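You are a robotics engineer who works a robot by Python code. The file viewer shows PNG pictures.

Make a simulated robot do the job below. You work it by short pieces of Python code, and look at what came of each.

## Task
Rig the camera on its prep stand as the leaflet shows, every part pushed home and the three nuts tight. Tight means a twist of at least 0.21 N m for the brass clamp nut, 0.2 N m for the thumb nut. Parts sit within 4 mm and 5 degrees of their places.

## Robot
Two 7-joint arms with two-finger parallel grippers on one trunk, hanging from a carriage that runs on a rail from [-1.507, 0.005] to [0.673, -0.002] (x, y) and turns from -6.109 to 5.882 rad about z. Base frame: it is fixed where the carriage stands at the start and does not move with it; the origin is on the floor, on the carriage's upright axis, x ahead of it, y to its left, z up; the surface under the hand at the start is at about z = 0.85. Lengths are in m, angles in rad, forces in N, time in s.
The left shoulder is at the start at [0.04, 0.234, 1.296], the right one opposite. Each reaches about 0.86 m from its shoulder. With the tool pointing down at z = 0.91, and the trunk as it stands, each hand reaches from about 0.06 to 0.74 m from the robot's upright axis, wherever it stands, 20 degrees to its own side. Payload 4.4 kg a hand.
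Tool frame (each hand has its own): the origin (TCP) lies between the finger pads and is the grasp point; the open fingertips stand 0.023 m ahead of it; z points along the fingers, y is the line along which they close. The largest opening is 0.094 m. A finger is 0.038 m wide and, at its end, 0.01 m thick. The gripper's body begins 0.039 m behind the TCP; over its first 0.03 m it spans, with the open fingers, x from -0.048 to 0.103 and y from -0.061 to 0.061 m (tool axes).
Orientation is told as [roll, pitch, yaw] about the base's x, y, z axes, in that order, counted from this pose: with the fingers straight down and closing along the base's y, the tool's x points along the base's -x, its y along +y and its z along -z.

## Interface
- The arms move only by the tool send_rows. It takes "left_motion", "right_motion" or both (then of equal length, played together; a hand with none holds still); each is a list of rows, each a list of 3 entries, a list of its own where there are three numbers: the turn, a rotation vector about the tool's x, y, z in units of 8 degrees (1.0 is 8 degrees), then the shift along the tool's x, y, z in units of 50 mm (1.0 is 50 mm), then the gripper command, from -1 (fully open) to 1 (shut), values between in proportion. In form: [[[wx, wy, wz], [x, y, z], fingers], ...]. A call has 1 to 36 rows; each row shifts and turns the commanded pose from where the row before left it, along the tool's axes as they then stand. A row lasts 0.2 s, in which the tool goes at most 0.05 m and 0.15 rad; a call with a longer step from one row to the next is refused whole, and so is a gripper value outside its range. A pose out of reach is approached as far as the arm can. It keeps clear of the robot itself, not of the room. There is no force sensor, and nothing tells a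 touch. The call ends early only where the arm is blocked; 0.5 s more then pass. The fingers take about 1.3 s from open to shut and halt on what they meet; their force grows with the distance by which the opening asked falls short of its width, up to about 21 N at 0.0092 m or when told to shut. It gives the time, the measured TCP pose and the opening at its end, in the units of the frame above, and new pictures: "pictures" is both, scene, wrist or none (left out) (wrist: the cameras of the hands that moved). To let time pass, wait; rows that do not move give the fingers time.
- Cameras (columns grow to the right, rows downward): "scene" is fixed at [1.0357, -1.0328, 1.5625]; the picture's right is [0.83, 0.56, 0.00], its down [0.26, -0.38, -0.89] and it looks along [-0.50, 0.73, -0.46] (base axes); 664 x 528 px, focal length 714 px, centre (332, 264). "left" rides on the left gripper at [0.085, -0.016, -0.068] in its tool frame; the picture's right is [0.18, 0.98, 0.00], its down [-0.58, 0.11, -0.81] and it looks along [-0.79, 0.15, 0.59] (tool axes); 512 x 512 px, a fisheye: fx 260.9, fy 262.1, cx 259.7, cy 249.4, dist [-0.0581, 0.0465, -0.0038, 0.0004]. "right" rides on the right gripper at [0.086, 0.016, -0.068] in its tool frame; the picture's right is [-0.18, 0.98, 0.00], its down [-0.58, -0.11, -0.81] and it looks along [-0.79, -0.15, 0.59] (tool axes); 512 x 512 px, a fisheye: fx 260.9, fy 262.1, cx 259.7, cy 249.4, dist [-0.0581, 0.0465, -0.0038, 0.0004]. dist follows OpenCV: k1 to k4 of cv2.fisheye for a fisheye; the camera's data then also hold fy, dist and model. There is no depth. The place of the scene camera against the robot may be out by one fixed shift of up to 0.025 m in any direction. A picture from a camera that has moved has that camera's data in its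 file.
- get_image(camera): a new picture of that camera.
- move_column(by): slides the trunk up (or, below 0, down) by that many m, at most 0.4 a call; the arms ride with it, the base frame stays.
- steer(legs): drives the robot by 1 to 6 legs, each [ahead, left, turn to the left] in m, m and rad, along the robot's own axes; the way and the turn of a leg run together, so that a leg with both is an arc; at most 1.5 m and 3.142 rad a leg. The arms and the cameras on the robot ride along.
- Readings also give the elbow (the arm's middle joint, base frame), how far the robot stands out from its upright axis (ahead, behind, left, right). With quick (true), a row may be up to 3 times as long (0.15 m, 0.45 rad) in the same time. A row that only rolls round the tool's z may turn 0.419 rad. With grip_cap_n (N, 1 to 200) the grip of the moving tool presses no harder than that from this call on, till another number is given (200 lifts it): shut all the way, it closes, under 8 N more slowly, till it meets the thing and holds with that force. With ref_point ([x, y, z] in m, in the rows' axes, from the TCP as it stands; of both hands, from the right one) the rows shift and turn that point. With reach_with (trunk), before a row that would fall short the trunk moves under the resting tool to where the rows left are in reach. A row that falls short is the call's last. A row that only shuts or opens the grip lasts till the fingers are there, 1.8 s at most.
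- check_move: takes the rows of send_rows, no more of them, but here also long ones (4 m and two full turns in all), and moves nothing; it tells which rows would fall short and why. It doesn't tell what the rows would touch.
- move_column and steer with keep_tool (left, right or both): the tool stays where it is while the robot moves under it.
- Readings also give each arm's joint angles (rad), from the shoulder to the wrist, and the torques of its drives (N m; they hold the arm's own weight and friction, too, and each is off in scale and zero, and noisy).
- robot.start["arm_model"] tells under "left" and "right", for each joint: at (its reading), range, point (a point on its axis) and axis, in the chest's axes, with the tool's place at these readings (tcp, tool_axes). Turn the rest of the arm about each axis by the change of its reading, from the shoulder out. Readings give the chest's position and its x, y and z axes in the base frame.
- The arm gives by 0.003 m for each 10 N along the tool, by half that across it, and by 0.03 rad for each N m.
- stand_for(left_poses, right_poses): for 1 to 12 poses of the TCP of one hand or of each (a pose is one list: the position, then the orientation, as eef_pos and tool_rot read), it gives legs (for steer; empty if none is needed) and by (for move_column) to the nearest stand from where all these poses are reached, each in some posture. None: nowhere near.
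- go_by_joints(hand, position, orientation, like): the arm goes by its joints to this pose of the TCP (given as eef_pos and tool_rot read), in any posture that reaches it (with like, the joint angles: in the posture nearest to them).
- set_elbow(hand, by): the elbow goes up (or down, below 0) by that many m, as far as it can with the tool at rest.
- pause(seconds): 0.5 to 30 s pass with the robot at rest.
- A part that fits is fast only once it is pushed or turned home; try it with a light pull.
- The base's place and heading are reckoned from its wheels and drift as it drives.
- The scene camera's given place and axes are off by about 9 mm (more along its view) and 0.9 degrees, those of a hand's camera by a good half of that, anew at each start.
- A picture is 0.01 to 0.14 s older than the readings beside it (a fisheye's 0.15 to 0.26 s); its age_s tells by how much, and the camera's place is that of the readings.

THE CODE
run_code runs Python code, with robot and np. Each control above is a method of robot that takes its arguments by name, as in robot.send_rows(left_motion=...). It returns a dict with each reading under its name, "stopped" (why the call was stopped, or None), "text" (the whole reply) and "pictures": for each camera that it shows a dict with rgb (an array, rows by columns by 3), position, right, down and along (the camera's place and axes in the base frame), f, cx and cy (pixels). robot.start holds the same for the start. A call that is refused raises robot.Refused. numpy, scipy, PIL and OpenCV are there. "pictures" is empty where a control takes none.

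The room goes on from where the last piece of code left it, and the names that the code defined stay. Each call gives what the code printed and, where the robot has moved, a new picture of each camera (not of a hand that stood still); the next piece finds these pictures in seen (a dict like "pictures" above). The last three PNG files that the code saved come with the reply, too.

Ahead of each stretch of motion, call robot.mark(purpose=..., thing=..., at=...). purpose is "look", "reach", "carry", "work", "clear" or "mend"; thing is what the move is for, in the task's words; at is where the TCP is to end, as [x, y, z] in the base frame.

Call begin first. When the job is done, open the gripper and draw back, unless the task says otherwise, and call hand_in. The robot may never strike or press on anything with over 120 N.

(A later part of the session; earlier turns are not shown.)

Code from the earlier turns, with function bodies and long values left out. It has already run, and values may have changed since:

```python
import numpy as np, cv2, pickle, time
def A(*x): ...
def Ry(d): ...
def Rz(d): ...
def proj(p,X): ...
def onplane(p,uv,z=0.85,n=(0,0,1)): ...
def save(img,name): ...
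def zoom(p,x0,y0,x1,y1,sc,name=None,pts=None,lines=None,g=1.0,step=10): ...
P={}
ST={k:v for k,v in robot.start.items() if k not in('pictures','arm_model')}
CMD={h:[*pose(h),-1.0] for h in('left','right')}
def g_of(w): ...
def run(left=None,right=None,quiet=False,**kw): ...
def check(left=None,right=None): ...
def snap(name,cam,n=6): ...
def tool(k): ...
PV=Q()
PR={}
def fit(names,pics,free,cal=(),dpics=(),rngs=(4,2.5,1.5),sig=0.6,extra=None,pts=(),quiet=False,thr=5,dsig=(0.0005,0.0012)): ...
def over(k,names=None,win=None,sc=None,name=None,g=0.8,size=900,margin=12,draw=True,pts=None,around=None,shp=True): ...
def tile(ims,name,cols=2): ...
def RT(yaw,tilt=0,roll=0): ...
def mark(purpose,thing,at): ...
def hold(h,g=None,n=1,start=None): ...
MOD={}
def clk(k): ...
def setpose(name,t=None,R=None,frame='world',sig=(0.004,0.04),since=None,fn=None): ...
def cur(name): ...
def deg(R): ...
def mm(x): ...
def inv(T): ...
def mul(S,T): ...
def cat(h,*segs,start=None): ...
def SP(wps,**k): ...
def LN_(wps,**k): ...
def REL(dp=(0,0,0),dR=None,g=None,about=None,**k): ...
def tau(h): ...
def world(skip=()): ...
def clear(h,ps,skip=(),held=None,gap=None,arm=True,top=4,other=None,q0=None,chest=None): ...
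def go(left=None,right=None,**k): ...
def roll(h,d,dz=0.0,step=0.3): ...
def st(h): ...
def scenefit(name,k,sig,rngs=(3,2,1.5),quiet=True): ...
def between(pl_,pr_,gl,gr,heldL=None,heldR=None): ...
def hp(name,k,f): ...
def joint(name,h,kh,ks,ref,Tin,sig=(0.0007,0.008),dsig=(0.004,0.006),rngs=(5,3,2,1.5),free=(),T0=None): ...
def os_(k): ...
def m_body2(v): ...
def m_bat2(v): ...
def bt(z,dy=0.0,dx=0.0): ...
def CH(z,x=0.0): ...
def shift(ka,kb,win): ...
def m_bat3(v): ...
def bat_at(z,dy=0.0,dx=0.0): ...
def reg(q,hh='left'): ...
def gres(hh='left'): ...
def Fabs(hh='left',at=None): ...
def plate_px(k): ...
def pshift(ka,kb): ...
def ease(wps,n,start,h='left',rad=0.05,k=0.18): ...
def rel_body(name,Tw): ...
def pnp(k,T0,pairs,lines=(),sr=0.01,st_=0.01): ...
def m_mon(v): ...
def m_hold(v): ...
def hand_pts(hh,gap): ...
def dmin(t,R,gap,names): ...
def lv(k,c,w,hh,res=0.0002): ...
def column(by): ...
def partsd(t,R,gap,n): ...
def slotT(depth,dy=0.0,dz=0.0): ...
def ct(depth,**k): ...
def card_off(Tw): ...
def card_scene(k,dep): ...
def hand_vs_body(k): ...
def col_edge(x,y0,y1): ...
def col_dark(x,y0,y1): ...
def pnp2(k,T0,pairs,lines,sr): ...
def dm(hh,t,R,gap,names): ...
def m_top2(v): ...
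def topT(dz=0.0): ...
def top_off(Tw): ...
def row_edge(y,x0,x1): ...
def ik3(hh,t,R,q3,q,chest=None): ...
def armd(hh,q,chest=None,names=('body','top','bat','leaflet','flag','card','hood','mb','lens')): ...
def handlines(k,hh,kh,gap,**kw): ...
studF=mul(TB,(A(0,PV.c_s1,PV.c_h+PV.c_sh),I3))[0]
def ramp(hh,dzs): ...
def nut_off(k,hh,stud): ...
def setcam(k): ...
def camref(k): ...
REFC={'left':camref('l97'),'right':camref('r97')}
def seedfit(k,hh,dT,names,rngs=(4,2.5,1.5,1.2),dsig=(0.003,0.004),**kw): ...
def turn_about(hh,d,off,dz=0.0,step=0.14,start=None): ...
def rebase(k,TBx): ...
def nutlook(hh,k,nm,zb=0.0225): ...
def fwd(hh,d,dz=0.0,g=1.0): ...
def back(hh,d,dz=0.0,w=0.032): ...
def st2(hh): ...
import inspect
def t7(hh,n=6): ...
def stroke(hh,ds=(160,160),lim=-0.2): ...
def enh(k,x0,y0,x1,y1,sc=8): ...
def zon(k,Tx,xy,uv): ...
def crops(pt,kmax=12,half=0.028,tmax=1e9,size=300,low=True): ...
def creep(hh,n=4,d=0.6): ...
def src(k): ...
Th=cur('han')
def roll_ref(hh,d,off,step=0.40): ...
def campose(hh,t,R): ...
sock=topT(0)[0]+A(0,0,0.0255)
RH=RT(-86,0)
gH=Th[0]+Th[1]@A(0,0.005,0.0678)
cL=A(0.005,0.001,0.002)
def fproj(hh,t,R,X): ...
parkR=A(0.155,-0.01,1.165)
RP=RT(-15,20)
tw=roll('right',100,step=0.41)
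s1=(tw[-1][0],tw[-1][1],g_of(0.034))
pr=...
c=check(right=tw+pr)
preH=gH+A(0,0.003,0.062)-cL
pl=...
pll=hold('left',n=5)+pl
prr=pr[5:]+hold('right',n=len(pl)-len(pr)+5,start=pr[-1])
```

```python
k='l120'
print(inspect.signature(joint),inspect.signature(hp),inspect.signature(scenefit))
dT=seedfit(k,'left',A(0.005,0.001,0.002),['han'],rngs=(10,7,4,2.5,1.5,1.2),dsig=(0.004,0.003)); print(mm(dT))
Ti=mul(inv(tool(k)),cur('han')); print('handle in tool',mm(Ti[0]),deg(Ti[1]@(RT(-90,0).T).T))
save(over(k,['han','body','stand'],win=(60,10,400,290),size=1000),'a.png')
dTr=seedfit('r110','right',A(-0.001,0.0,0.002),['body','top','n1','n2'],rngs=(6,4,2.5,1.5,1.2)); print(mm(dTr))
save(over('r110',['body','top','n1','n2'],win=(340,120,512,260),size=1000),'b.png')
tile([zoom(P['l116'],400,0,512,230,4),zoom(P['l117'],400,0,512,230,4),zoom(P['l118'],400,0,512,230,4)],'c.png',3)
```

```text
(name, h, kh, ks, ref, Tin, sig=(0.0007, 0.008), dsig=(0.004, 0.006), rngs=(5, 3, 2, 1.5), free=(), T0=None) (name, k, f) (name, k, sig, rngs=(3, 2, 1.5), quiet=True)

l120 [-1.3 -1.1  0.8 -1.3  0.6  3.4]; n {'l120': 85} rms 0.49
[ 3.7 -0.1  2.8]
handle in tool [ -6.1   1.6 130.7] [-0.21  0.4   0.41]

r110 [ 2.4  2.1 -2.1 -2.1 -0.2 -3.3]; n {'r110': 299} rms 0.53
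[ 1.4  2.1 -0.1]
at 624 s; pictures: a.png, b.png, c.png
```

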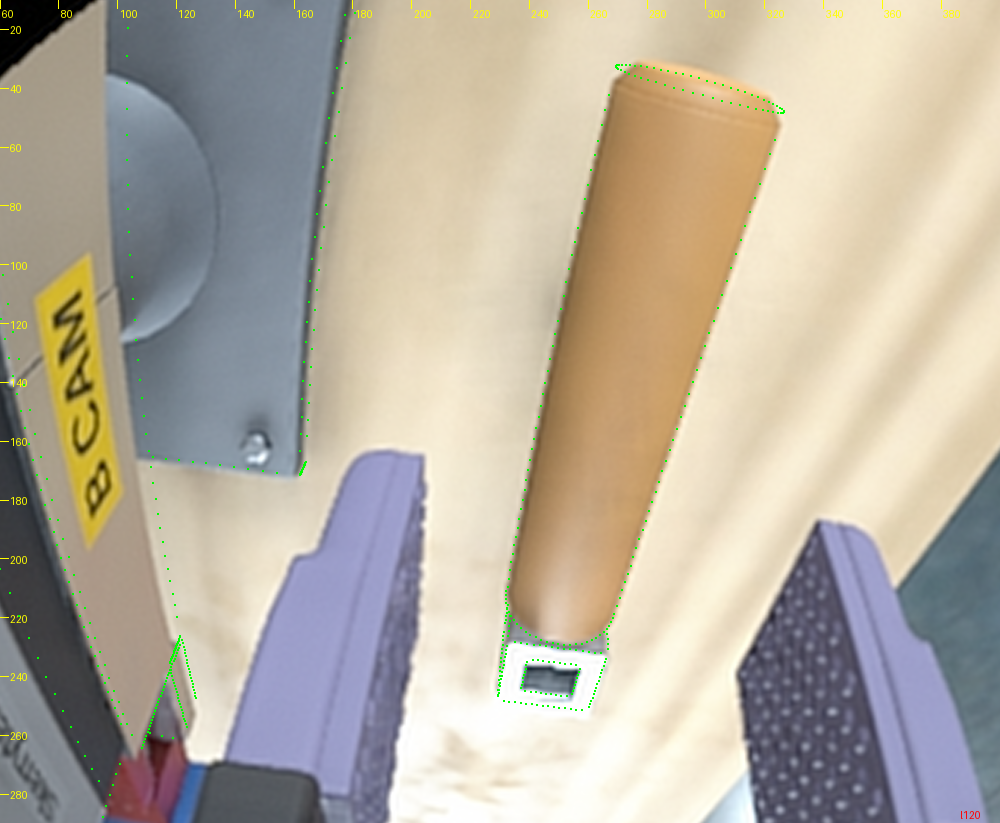

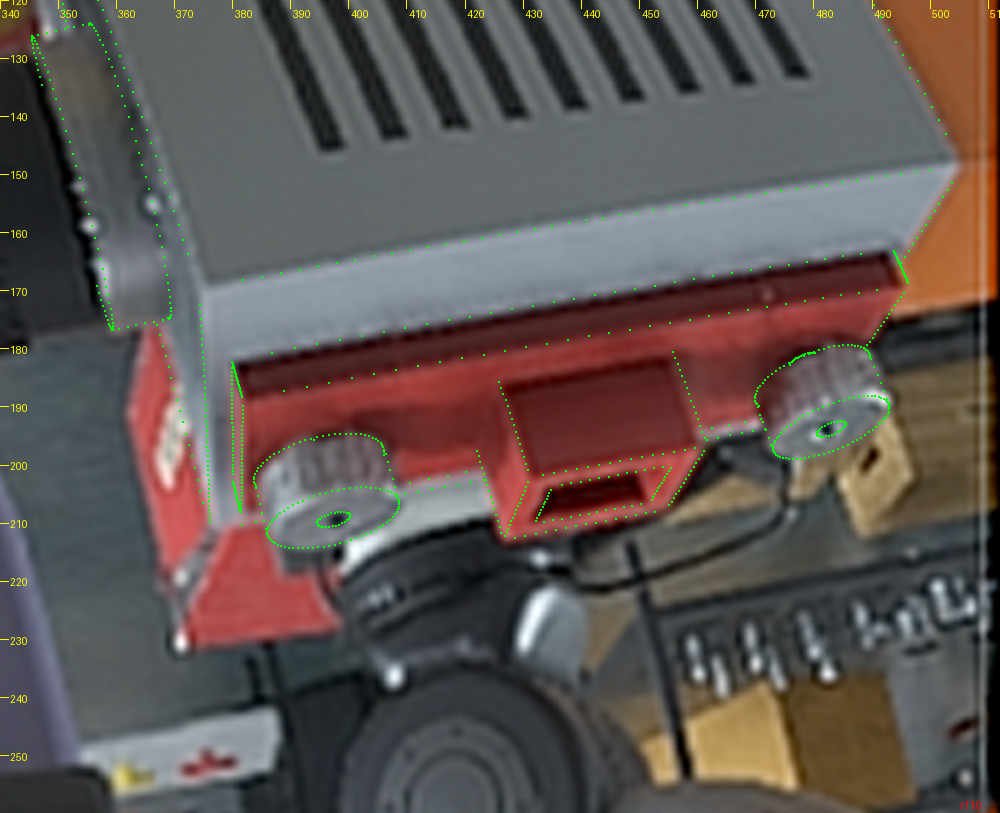

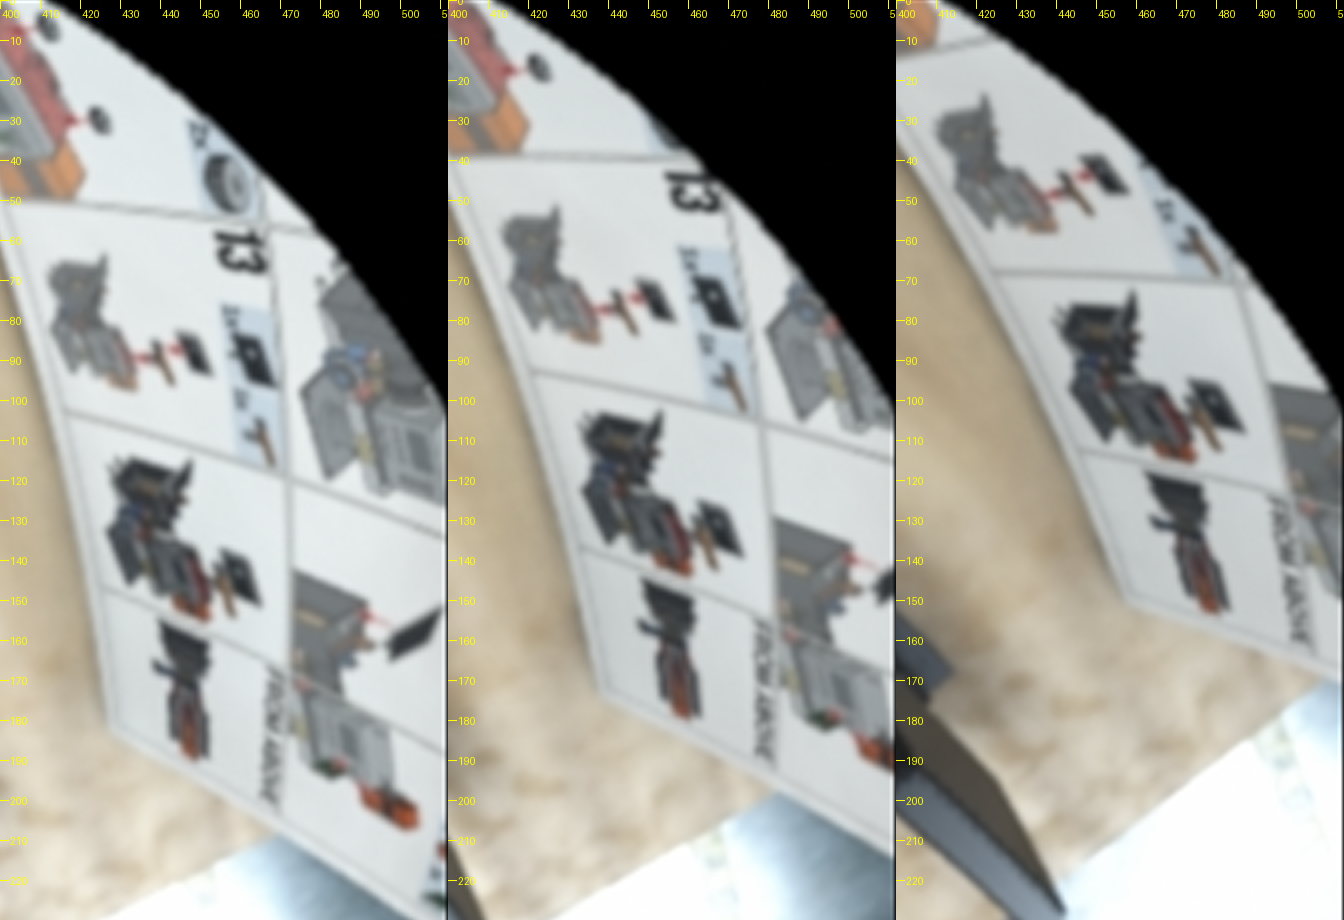

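```python
h='left'
t_,R_,g_=CMD[h]
tgt=t_+R_@A(-0.0021,0.0008,0.0625)
print(mm(tgt))
mark('reach','handle',tgt+cL)
r=run(left=cat(h,LN_([(t_+R_@A(-0.0021,0.0008,0.036),R_,g_of(0.05))],v=0.012)),quiet=True); st2(h)
cl=armd('left',np.array(ST['left_joint angles'])); print(cl)
if cl[0][0]>24:
    r=go(left=cat(h,LN_([(tgt,R_,g_of(0.044))],v=0.009)),quiet=True); st2(h); print(armd('left',np.array(ST['left_joint angles'])))
snap('l121','left'); snap('r111','right'); snap('s106','scene')
dT=seedfit('l121','left',dT,['han'],rngs=(10,7,4,2.5,1.5,1.2),dsig=(0.004,0.003)); print(mm(dT))
Ti=mul(inv(tool('l121')),cur('han')); print('handle in tool',mm(Ti[0]),deg(Ti[1]@(RT(-90,0).T).T))
save(over('l121',['han'],win=(140,0,400,330),size=800),'a.png')
save(zoom(P['s106'],350,130,470,310,5),'b.png')
```

```text
[441.7 124.8 916.8]
[444.1 123.  944.1] err [ 2.4 -1.8  0.8] [-0.3   0.15  0.23] q7 -0.604 q3 -1.545 tau7 0.03 gap 0.05 t 625.5
((31, 'body'), array([ 270.5,  303. , 1317.2]))
[445.8 122.4 917.7] err [ 4.1 -2.4  0.9] [-0.3   0.21  0.23] q7 -0.702 q3 -1.531 tau7 0.02 gap 0.0436 t 626.5
((15, 'body'), array([ 265.7,  274.3, 1308.2]))

l121 [ 1.3  1.  -0.  -1.5  0.   1. ]; n {'l121': 40} rms 0.37
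[5.1 0.9 2.8]
handle in tool [-5.3 -0.8 68.2] [-0.21  0.45  0.3 ]
at 627 s; pictures: scene, left, a.png, b.png
```

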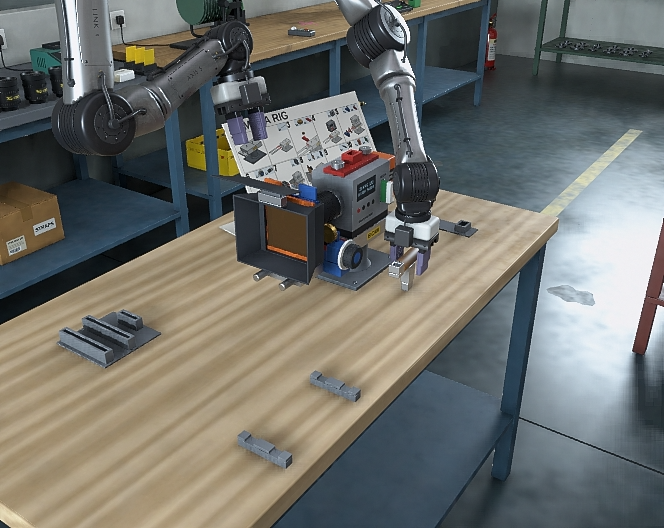

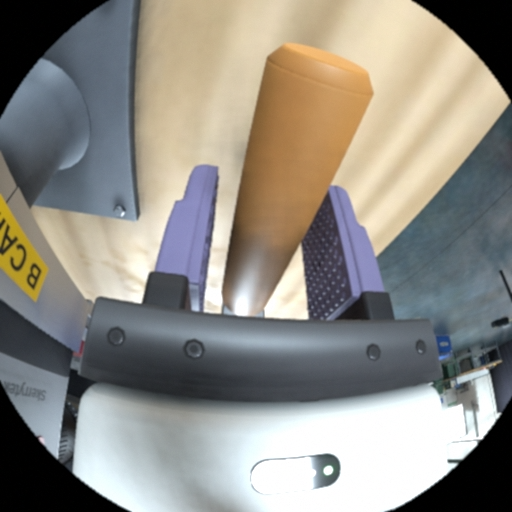

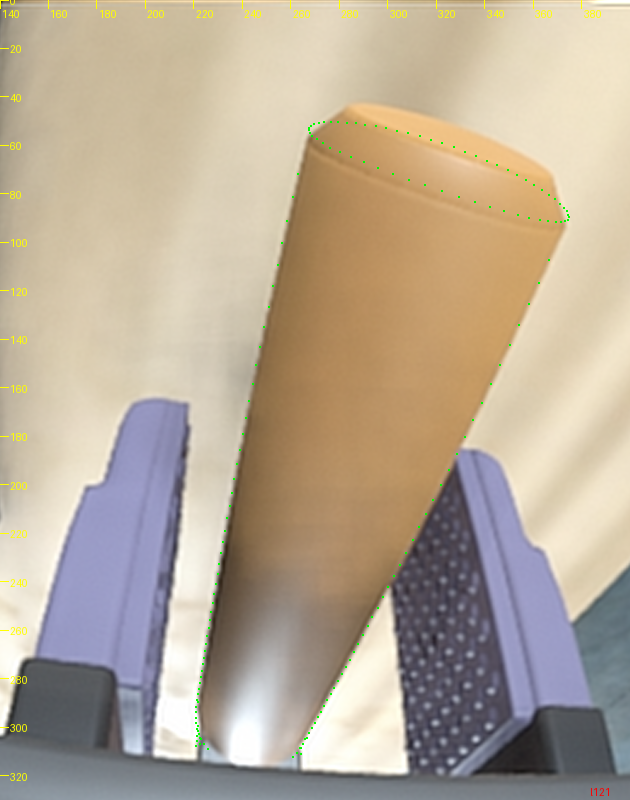

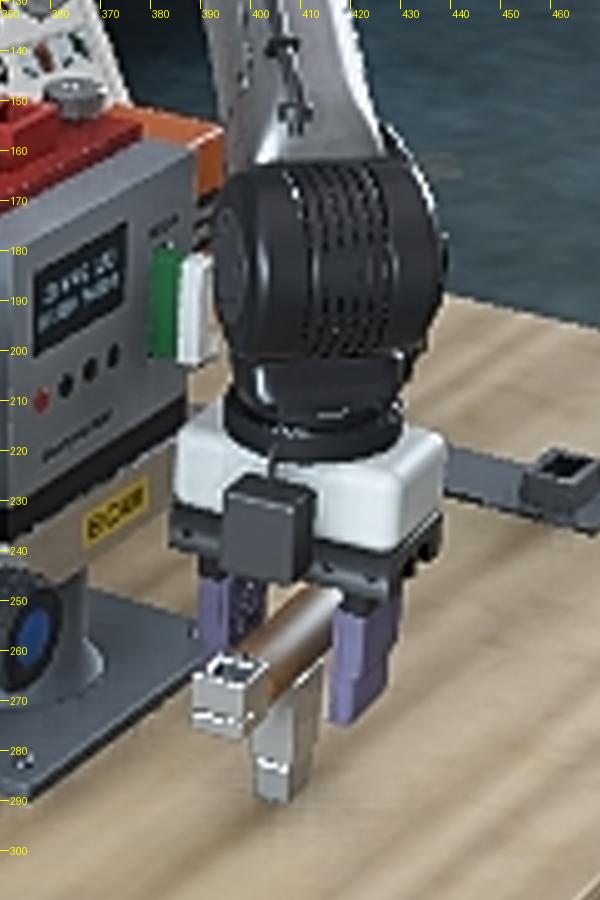

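```python
t_,R_,g_=CMD[h]
run(left=[(t_+R_@A(0,-0.0015,0),R_,g_of(0.034))],quiet=True)
go(left=hold(h,1.0),quiet=True); st2(h)
snap('l122','left'); snap('s107','scene'); t0=tau(h)
mark('carry','handle',sock+A(0,0.005,0.05))
go(left=ramp(h,[0.003,0.006,0.009,0.007]),quiet=True); st(h)
snap('l123','left'); snap('s108','scene')
tile([zoom(P['l122'],180,20,400,330,2),zoom(P['l123'],180,20,400,330,2),zoom(P['s107'],375,215,445,300,7),zoom(P['s108'],375,215,445,300,7)],'a.png',4)
```

```text
[444.1 121.6 917.3] err [ 3.9 -3.1  0.5] [-0.3   0.15  0.23] q7 -0.698 q3 -1.531 tau7 -0.01 gap 0.0252 t 628.3
z [444.2 124.7 942.2] err [ 4.  -0.   0.4] [-0.3   0.21  0.23] F [ 0.2 -0.8 -4.6] q7 -0.595 tau7 0.0 gap 0.0252 t 629.8
at 630 s; pictures: scene, left, a.png
```

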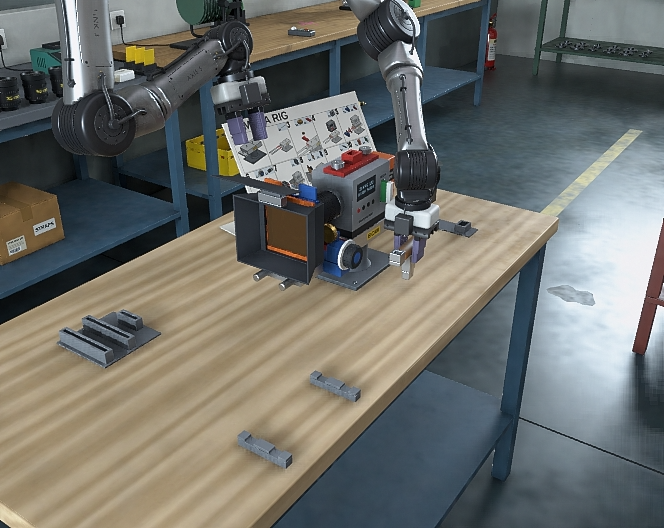

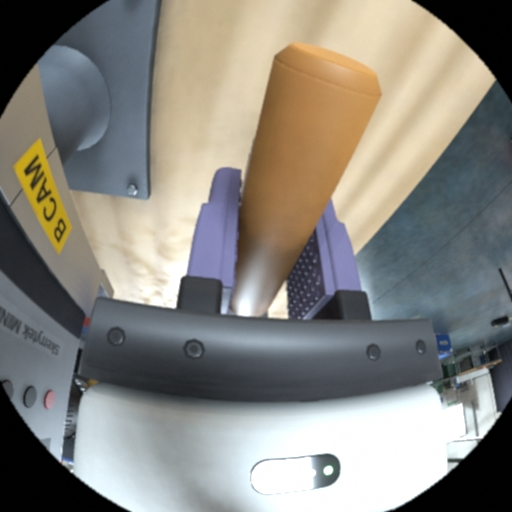

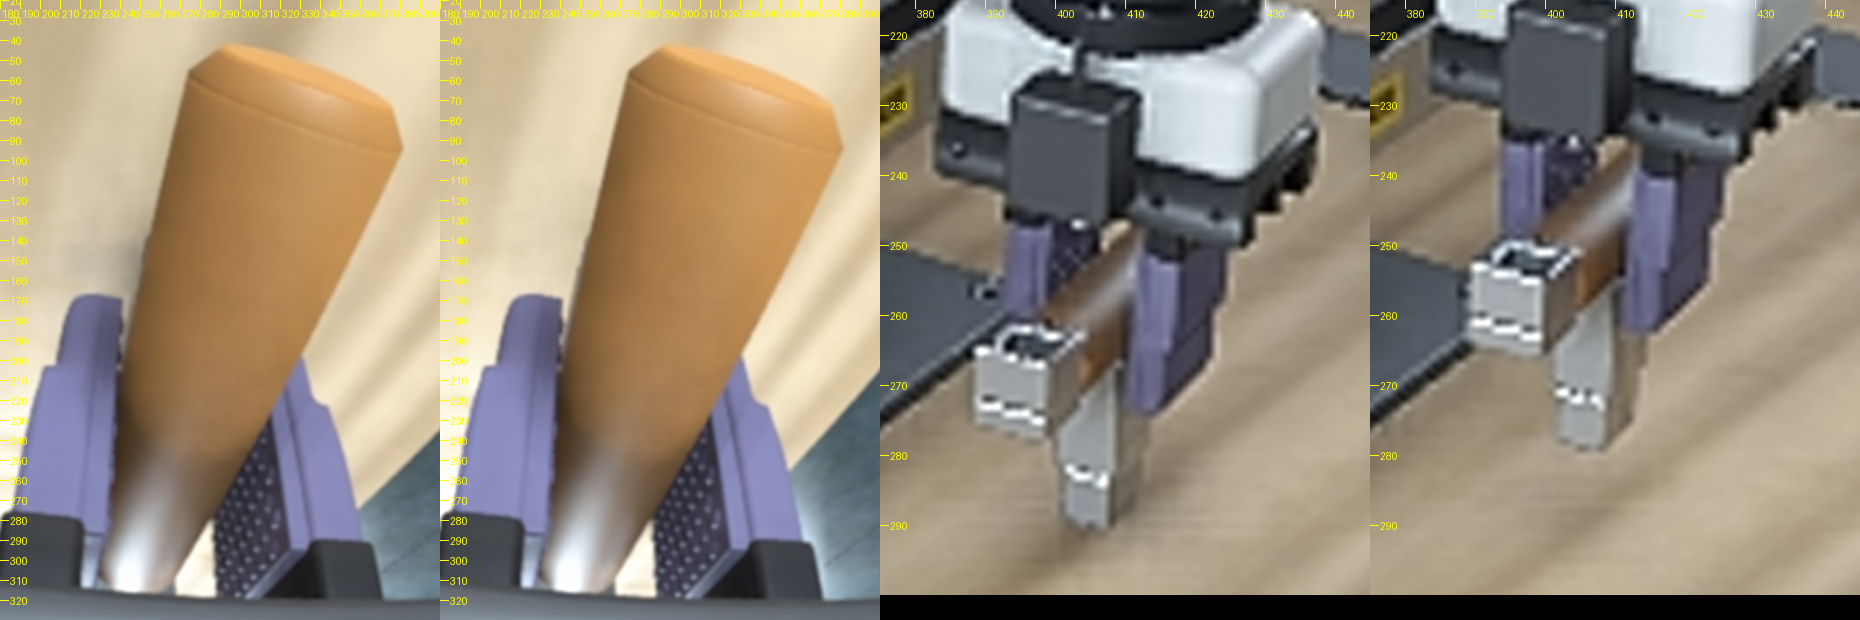

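```python
f=setpose('han',Ti[0]+A(0,0.0015,0),Ti[1],frame='left',sig=(0.001,0.004),since=clk('l122')-0.05)
fit(['han'],['l123'],[f],rngs=(5,3,2,1.2),quiet=True); Ti=cur('han'); print('handle in tool',mm(Ti[0]),deg(Ti[1]@RT(-90,0)))
Tgoal=(sock+A(0,0,0.008),Rz(-0.34)); Tt_=mul(Tgoal,inv(Ti))
cL=A(0.0052,0.0015,0.002)
hovH=Tt_[0]-cL; RHo=RT(-90.34,0); print(mm(hovH),deg(Tt_[1]@RHo.T))
t_,R_,g_=CMD[h]
pl=ease([(A(t_[0]+0.002,t_[1],1.12),R_,1),(A(t_[0]-0.02,t_[1]+0.002,1.205),RT(-88,0),1),(hovH+A(0.02,0,0.022),RHo,1),(hovH,RHo,1)],24,CMD[h],rad=0.05)
print([round(np.linalg.norm(b[0]-a[0])*1000) for a,b in zip([CMD[h]]+pl,pl)])
clear('left',pl,held='han',gap=0.026,top=6,other=CMD['right'])
c=check(left=pl); assert 'every row' in c['text']
```

```text
handle in tool [-5.4  0.5 67.1] [-0.06  0.47  0.3 ]
[ 299.1  130.2 1185.7] [-0.47  0.06  0.3 ]
[4, 9, 12, 16, 19, 19, 19, 19, 19, 19, 21, 19, 19, 19, 18, 16, 18, 19, 19, 19, 15, 11, 9, 4]
left [('top/held', 5.7, 23), ('card/hand', 19.6, 0), ('table/held', 28.2, 0), ('body/arm', 29.2, 0), ('n2/held', 30.7, 23), ('body/held', 31.4, 23)] ik 0.0 [ 0.81  0.7  -1.59  2.19  0.79 -1.5  -0.05]
every row is in reach
at 630 s; pictures: scene
```

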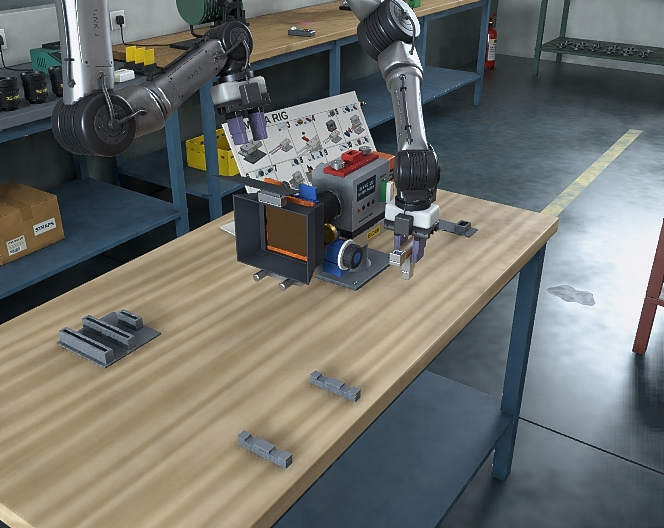

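```python
mark('carry','handle',hovH+cL)
r=go(left=pl,quiet=True); st2(h)
snap('l124','left'); snap('r112','right'); snap('s109','scene')
dT=seedfit('l124','left',cL,['body','top','n1','bat'],rngs=(8,6,4,2.5,1.5,1.2)); print(mm(dT))
Tw=mul(tool('l124'),Ti); print('foot-socket',mm(Tw[0]-sock),deg(Tw[1]@Rz(0.34)))
save(over('l124',['body','top','n1','han','bat'],win=(100,0,440,330),size=900),'a.png')
seedfit('r112','right',dTr,['body','top','n1','n2'],rngs=(4,2.5,1.5,1.2))
f=setpose('han',Tw[0],Tw[1],sig=(0.003,0.03),since=clk('l124')-0.05)
save(over('r112',['body','top','n1','n2','han'],win=(370,170,500,310),size=900),'b.png')
save(over('s109',['body','top','n1','n2','han'],win=(315,95,400,180),size=900),'c.png')
```

```text
[ 305.6  129.9 1186.8] err [ 6.5 -0.3  1.1] [-0.17  0.17  0.27] q7 -0.065 q3 -1.576 tau7 -0.03 gap 0.0252 t 635.2

l124 [ 2.3  0.2  0.9 -5.   0.6 -4.1]; n {'l124': 149} rms 0.54
[7.5 1.7 2.9]
foot-socket [2.2 0.1 8.9] [-0.09  0.08 -0.39]

r112 [ 0.6 -0.2 -0.3  0.1 -0.8 -1.5]; n {'r112': 303} rms 0.52
at 635 s; pictures: scene, left, a.png, b.png, c.png
```

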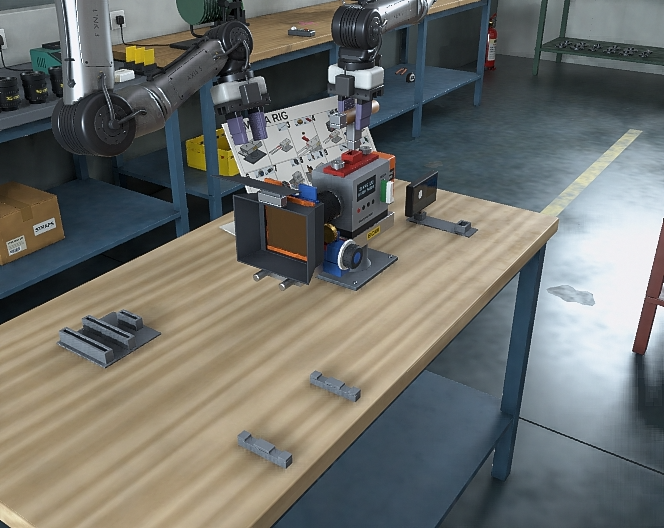

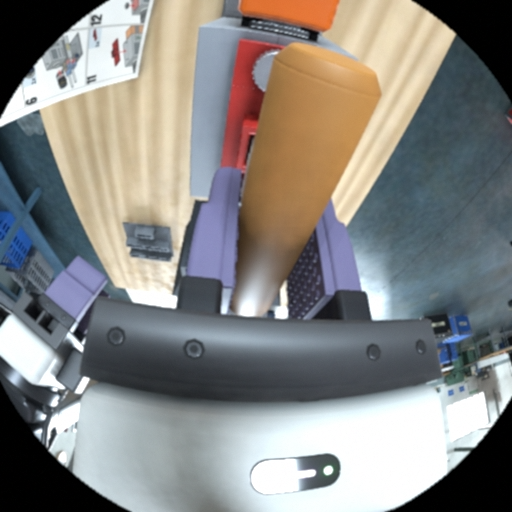

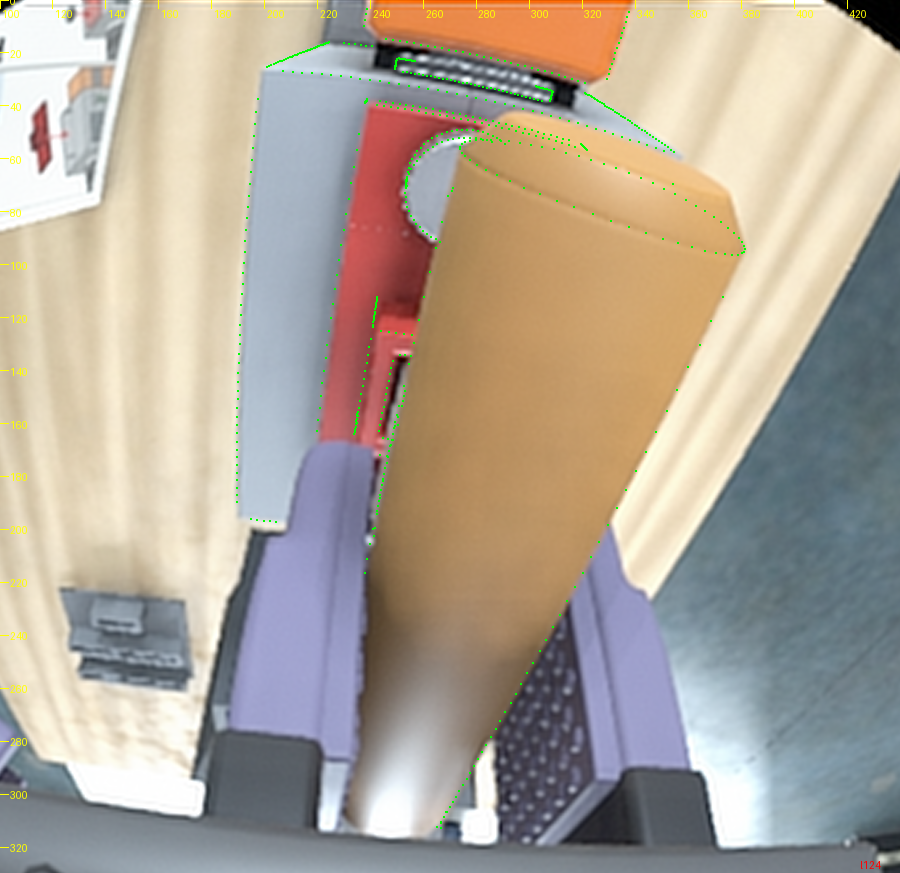

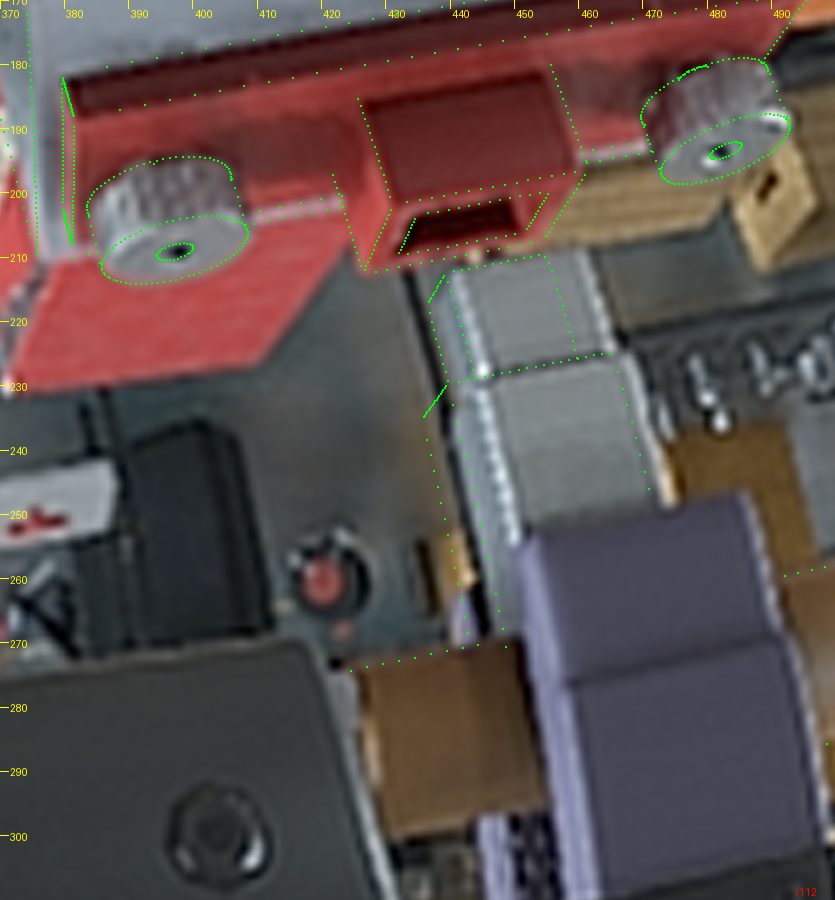

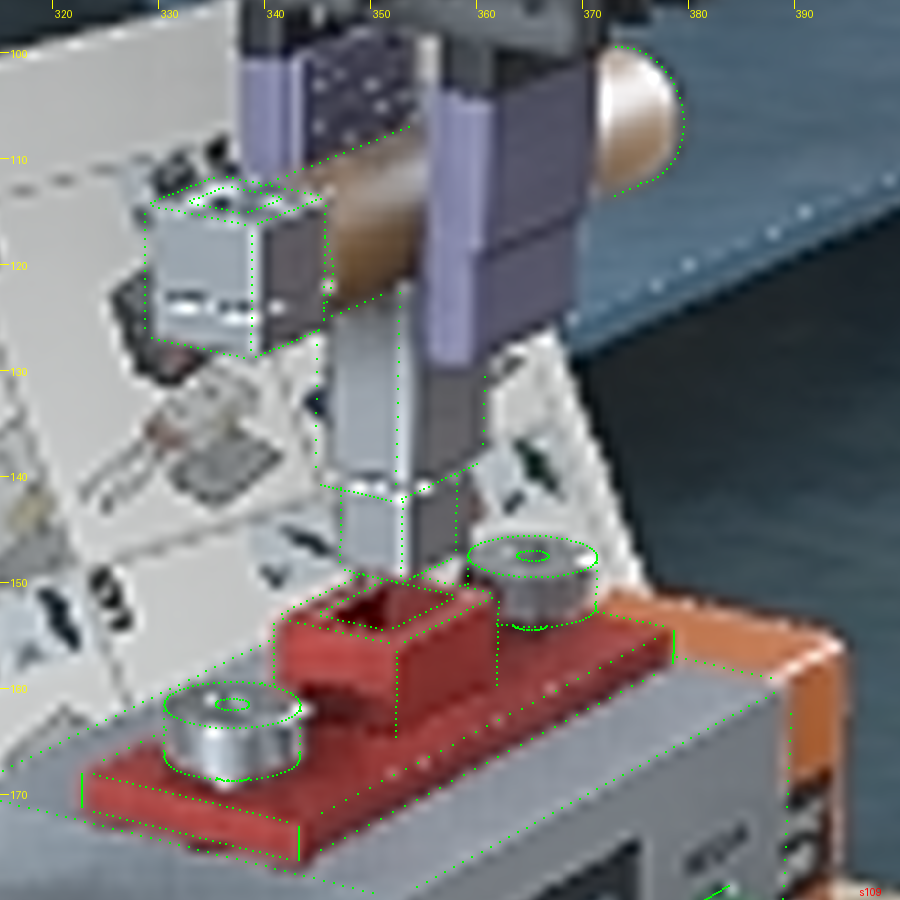

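```python
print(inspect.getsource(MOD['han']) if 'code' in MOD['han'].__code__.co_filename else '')
k='r112'
def ypos(uv,x,z=None,k='r112'):
    return mm(onplane(P[k],A(*uv),x,A(1,0,0))-sock)
xf=sock[0]+0.0022-0.0068
print('foot near face corners',[ypos(uv,xf) for uv in ((440.5,212),(461,208.5),(445,228),(465.5,224.5))])
xp=sock[0]+0.0022-0.0089
print('post near face corners',[ypos(uv,xp) for uv in ((444,230.5),(467,225.5),(450,254),(474.5,248))])
xs=sock[0]-0.0137
print('socket near top corners',[ypos(uv,xs) for uv in ((430.5,201.5),(459.5,196.5),(426,186),(454,181))])
tile([zoom(P['r112'],415,175,485,260,12),zoom(P['s109'],335,125,370,168,24)],'a.png',2)
```

```text
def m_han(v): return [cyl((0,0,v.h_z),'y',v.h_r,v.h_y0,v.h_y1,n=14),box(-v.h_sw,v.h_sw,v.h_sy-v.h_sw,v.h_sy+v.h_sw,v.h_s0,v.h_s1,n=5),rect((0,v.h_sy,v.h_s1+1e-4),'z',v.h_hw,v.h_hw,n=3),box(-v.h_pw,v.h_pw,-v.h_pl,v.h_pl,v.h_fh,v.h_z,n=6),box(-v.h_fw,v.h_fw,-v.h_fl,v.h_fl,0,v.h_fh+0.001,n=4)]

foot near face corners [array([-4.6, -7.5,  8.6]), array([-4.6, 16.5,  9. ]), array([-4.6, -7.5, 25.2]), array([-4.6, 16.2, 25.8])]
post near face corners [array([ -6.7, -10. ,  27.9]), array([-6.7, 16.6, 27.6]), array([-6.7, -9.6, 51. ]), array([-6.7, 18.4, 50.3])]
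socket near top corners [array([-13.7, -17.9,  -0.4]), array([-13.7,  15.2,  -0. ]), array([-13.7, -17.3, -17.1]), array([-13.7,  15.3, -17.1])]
at 635 s; pictures: a.png
```

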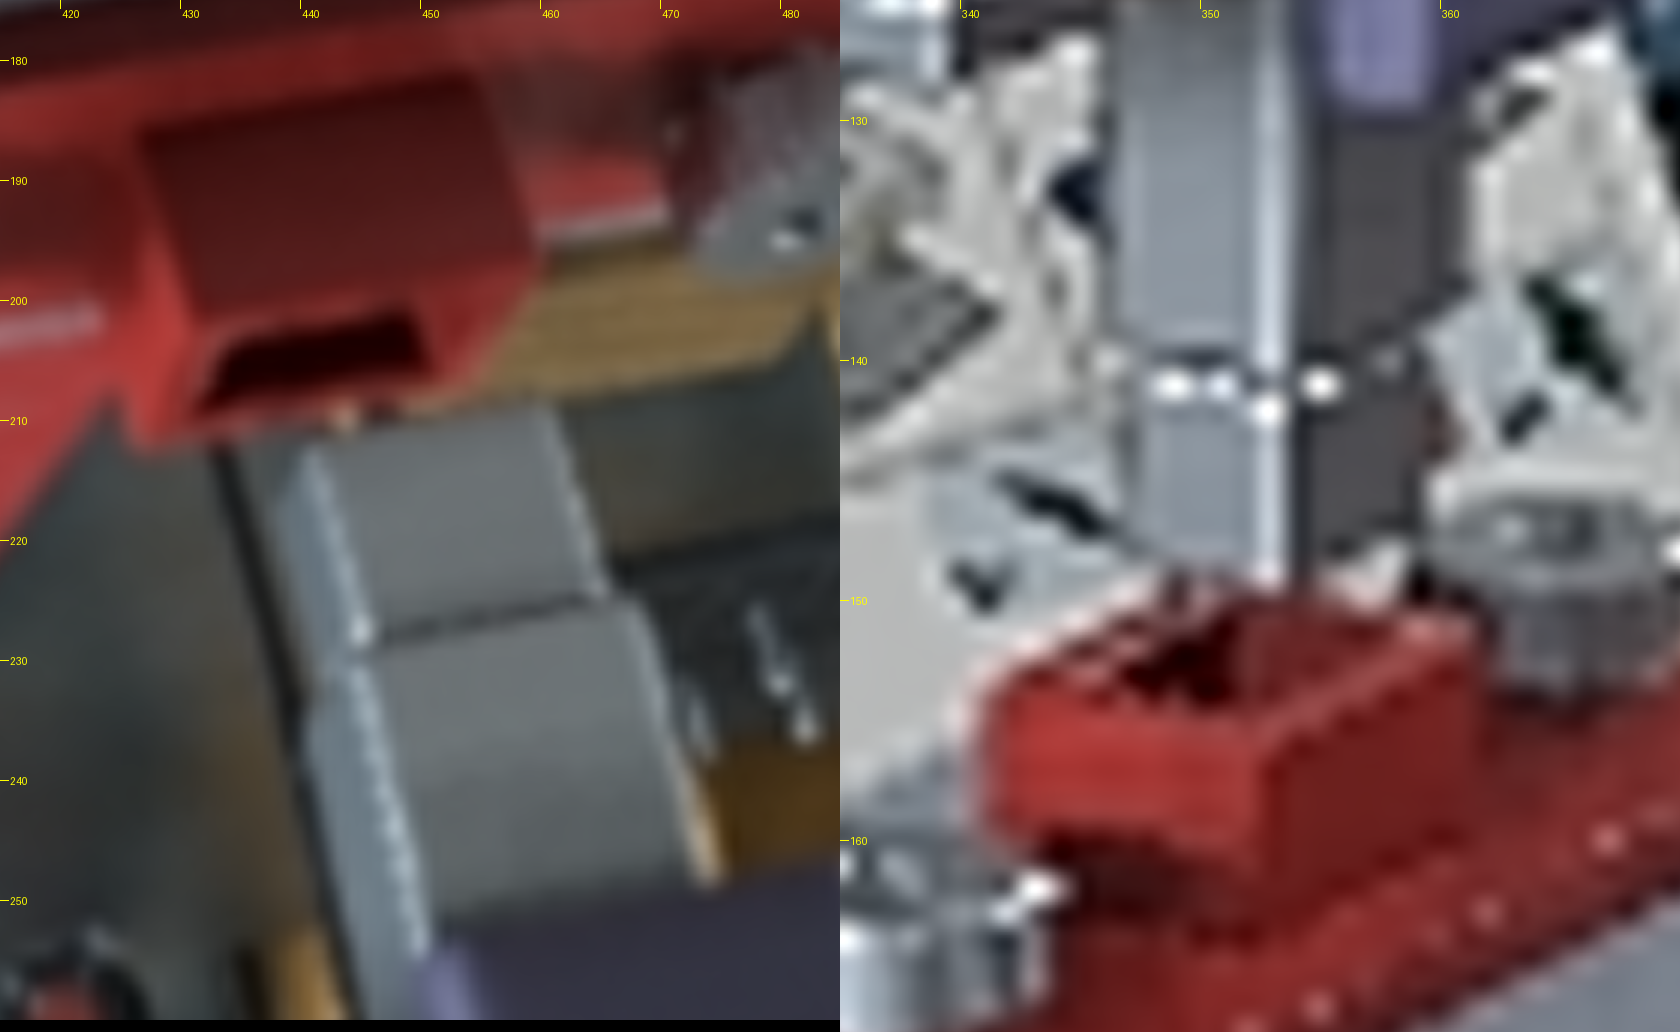

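```python
for n_ in ('h_y0','h_y1','h_sy'): PV[n_]-=0.0051
PV['h_fl']=0.011; PV['h_pl']=0.0133
Tw=(Tw[0]+A(-0.0005,0.0051,0),Tw[1])
f=setpose('han',Tw[0],Tw[1],sig=(0.002,0.01),since=clk('l124')-0.04)
print(f, [ (n_,PR[n_]) for n_ in ('h_fl','h_pl','h_fw','h_pw','h_y0','h_y1','h_sy')])
for n_ in ('h_fl','h_pl','h_fw','h_pw','h_y0','h_y1','h_sy'): 
    try: PR[n_]=(PV[n_],0.0015)
    except Exception as e: print(e)
fit(['body','top','n1','n2'],['s109'],[],dpics=['s109'],rngs=(2,1.2),dsig=(0.003,0.002))
fit(['han'],['r112','s109','l124'],[f,'h_fl','h_pl','h_fw','h_pw','h_y0','h_y1','h_sy','h_fh'],rngs=(3,2,1.5,1.2))
Tw=cur('han'); print('foot-socket',mm(Tw[0]-sock),deg(Tw[1]@Rz(0.34)))
tile([over('r112',['top','n1','n2','han'],win=(400,170,500,305),size=900),over('s109',['top','n1','n2','han'],win=(320,95,385,180),size=900)],'a.png',2)
```

```text
han3_* [('h_fl', (0.012, 0.003)), ('h_pl', (0.016, 0.003)), ('h_fw', (0.006, 0.002)), ('h_pw', (0.008, 0.002)), ('h_y0', (-0.037, 0.005)), ('h_y1', (0.083, 0.005)), ('h_sy', (-0.05, 0.005))]

n {'s109': 278} rms 0.45
h_y0=-47.8(1.2) h_y1=72.2(0.3) h_sy=-57.6(0.7) h_pw=9.6(0.2) h_pl=13.9(0.4) h_fw=7.6(0.3) h_fl=11.4(0.2) h_fh=18.7(0.3) han3_x=-0.4(0.3) han3_y=-0.7(0.2) han3_z=-0.1(0.2) han3_rx=3.6(2.9) han3_ry=14.9(4.6) han3_rz=2.9(1.9)
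n {'r112': 40, 's109': 90, 'l124': 48} rms 0.48
foot-socket [1.3 4.5 8.8] [ 0.12  0.94 -0.22]
at 635 s; pictures: a.png
```

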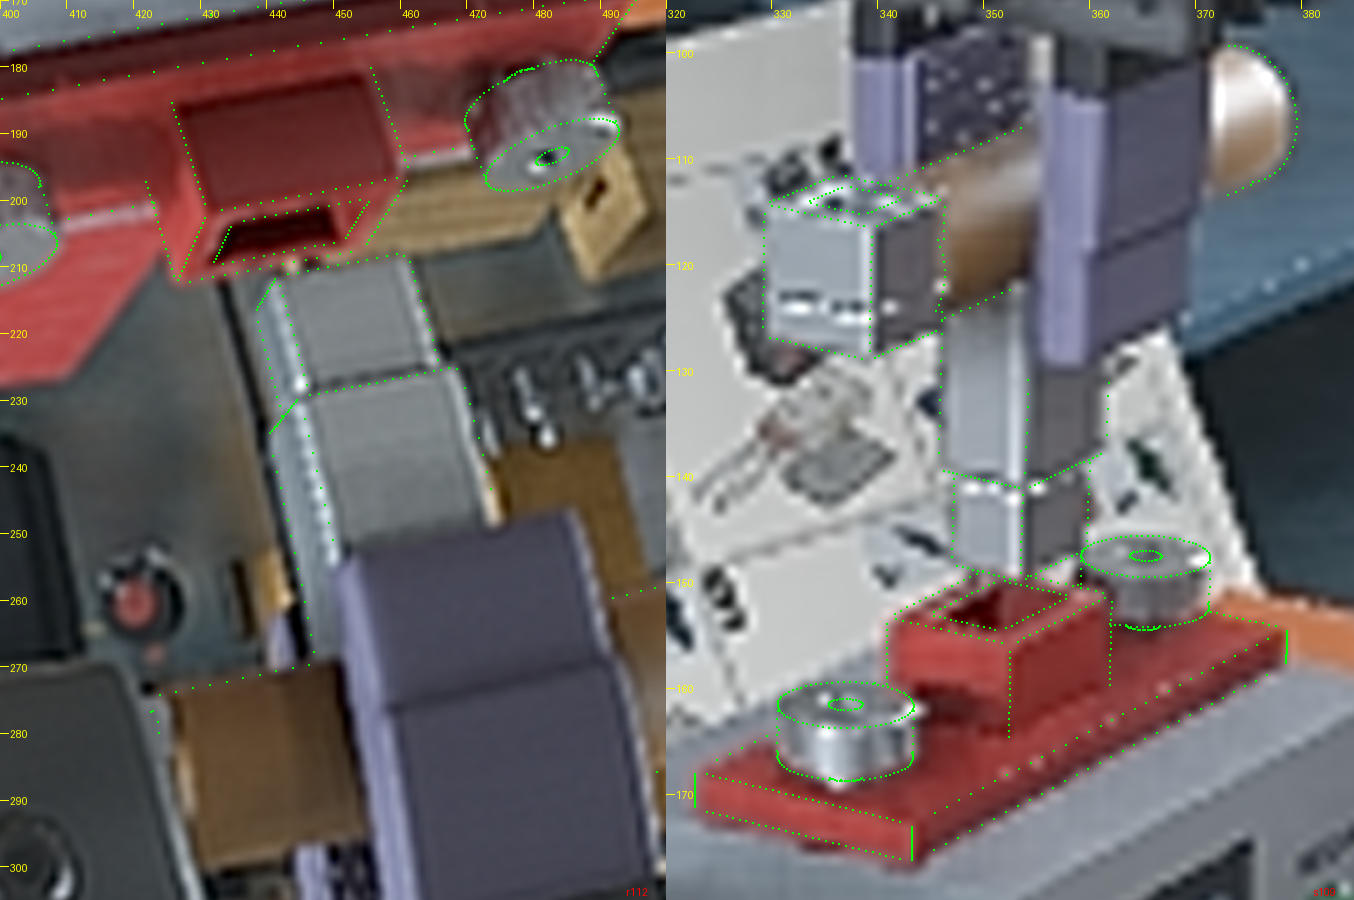

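```python
Ti=mul(inv(tool('l124')),Tw); print(mm(Ti[0]))
t_,R_,g_=CMD[h]
foot=t_+R_@Ti[0]
go(left=cat(h,REL((-0.0014,-0.005,-0.0055),Ry(-0.5),about=foot,v=0.003)),quiet=True); st2(h)
def hanlook(kl,kr,ks,guess,names=('han',),hh='left'):
    snap(kl,'left'); snap(kr,'right'); snap(ks,'scene')
    P[kr]['tool']=P['r112']['tool']; P[kr]['d']=P['r112']['d'].copy(); setcam(kr)
    fit(['body','top','n1','n2'],[kr],[],dpics=[kr],rngs=(2,1.2),dsig=(0.002,0.003),quiet=True)
    fit(['body','top','n1','n2'],[ks],[],dpics=[ks],rngs=(2,1.2),dsig=(0.003,0.002),quiet=True)
    f=setpose(names[0],guess[0],guess[1],sig=(0.002,0.008),since=clk(kl)-0.04)
    fit(list(names[:1]),[kr,ks],[f],rngs=(3,2,1.5,1.2))
    return cur(names[0])
Tw=hanlook('l125','r113','s110',(Tw[0]+A(-0.0014,-0.005,-0.0055),Ry(-0.5)@Tw[1])); print('foot-socket',mm(Tw[0]-sock),deg(Tw[1]@Rz(0.34)))
tile([over('r113',['top','n1','n2','han'],win=(400,170,500,305),size=900),over('s110',['top','n1','n2','han'],win=(320,95,385,180),size=900)],'a.png',2)
tile([zoom(P['r113'],415,175,485,260,10),zoom(P['s110'],335,125,370,168,20)],'b.png',2)
```

```text
[-1.  -0.5 67.1]
[ 302.6  124.1 1182.5] err [ 5.5 -1.1  2.3] [0.11 0.21 0.21] q7 -0.049 q3 -1.587 tau7 -0.02 gap 0.0252 t 636.3
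han4_x=-2.2(0.3) han4_y=-1.2(0.2) han4_z=-0.5(0.1) han4_rx=10.3(3.6) han4_ry=0.7(5.8) han4_rz=5.4(4.8)
n {'r113': 46, 's110': 95} rms 0.43
foot-socket [-2.3 -1.6  2.8] [0.71 0.48 0.1 ]
at 636 s; pictures: scene, left, a.png, b.png
```

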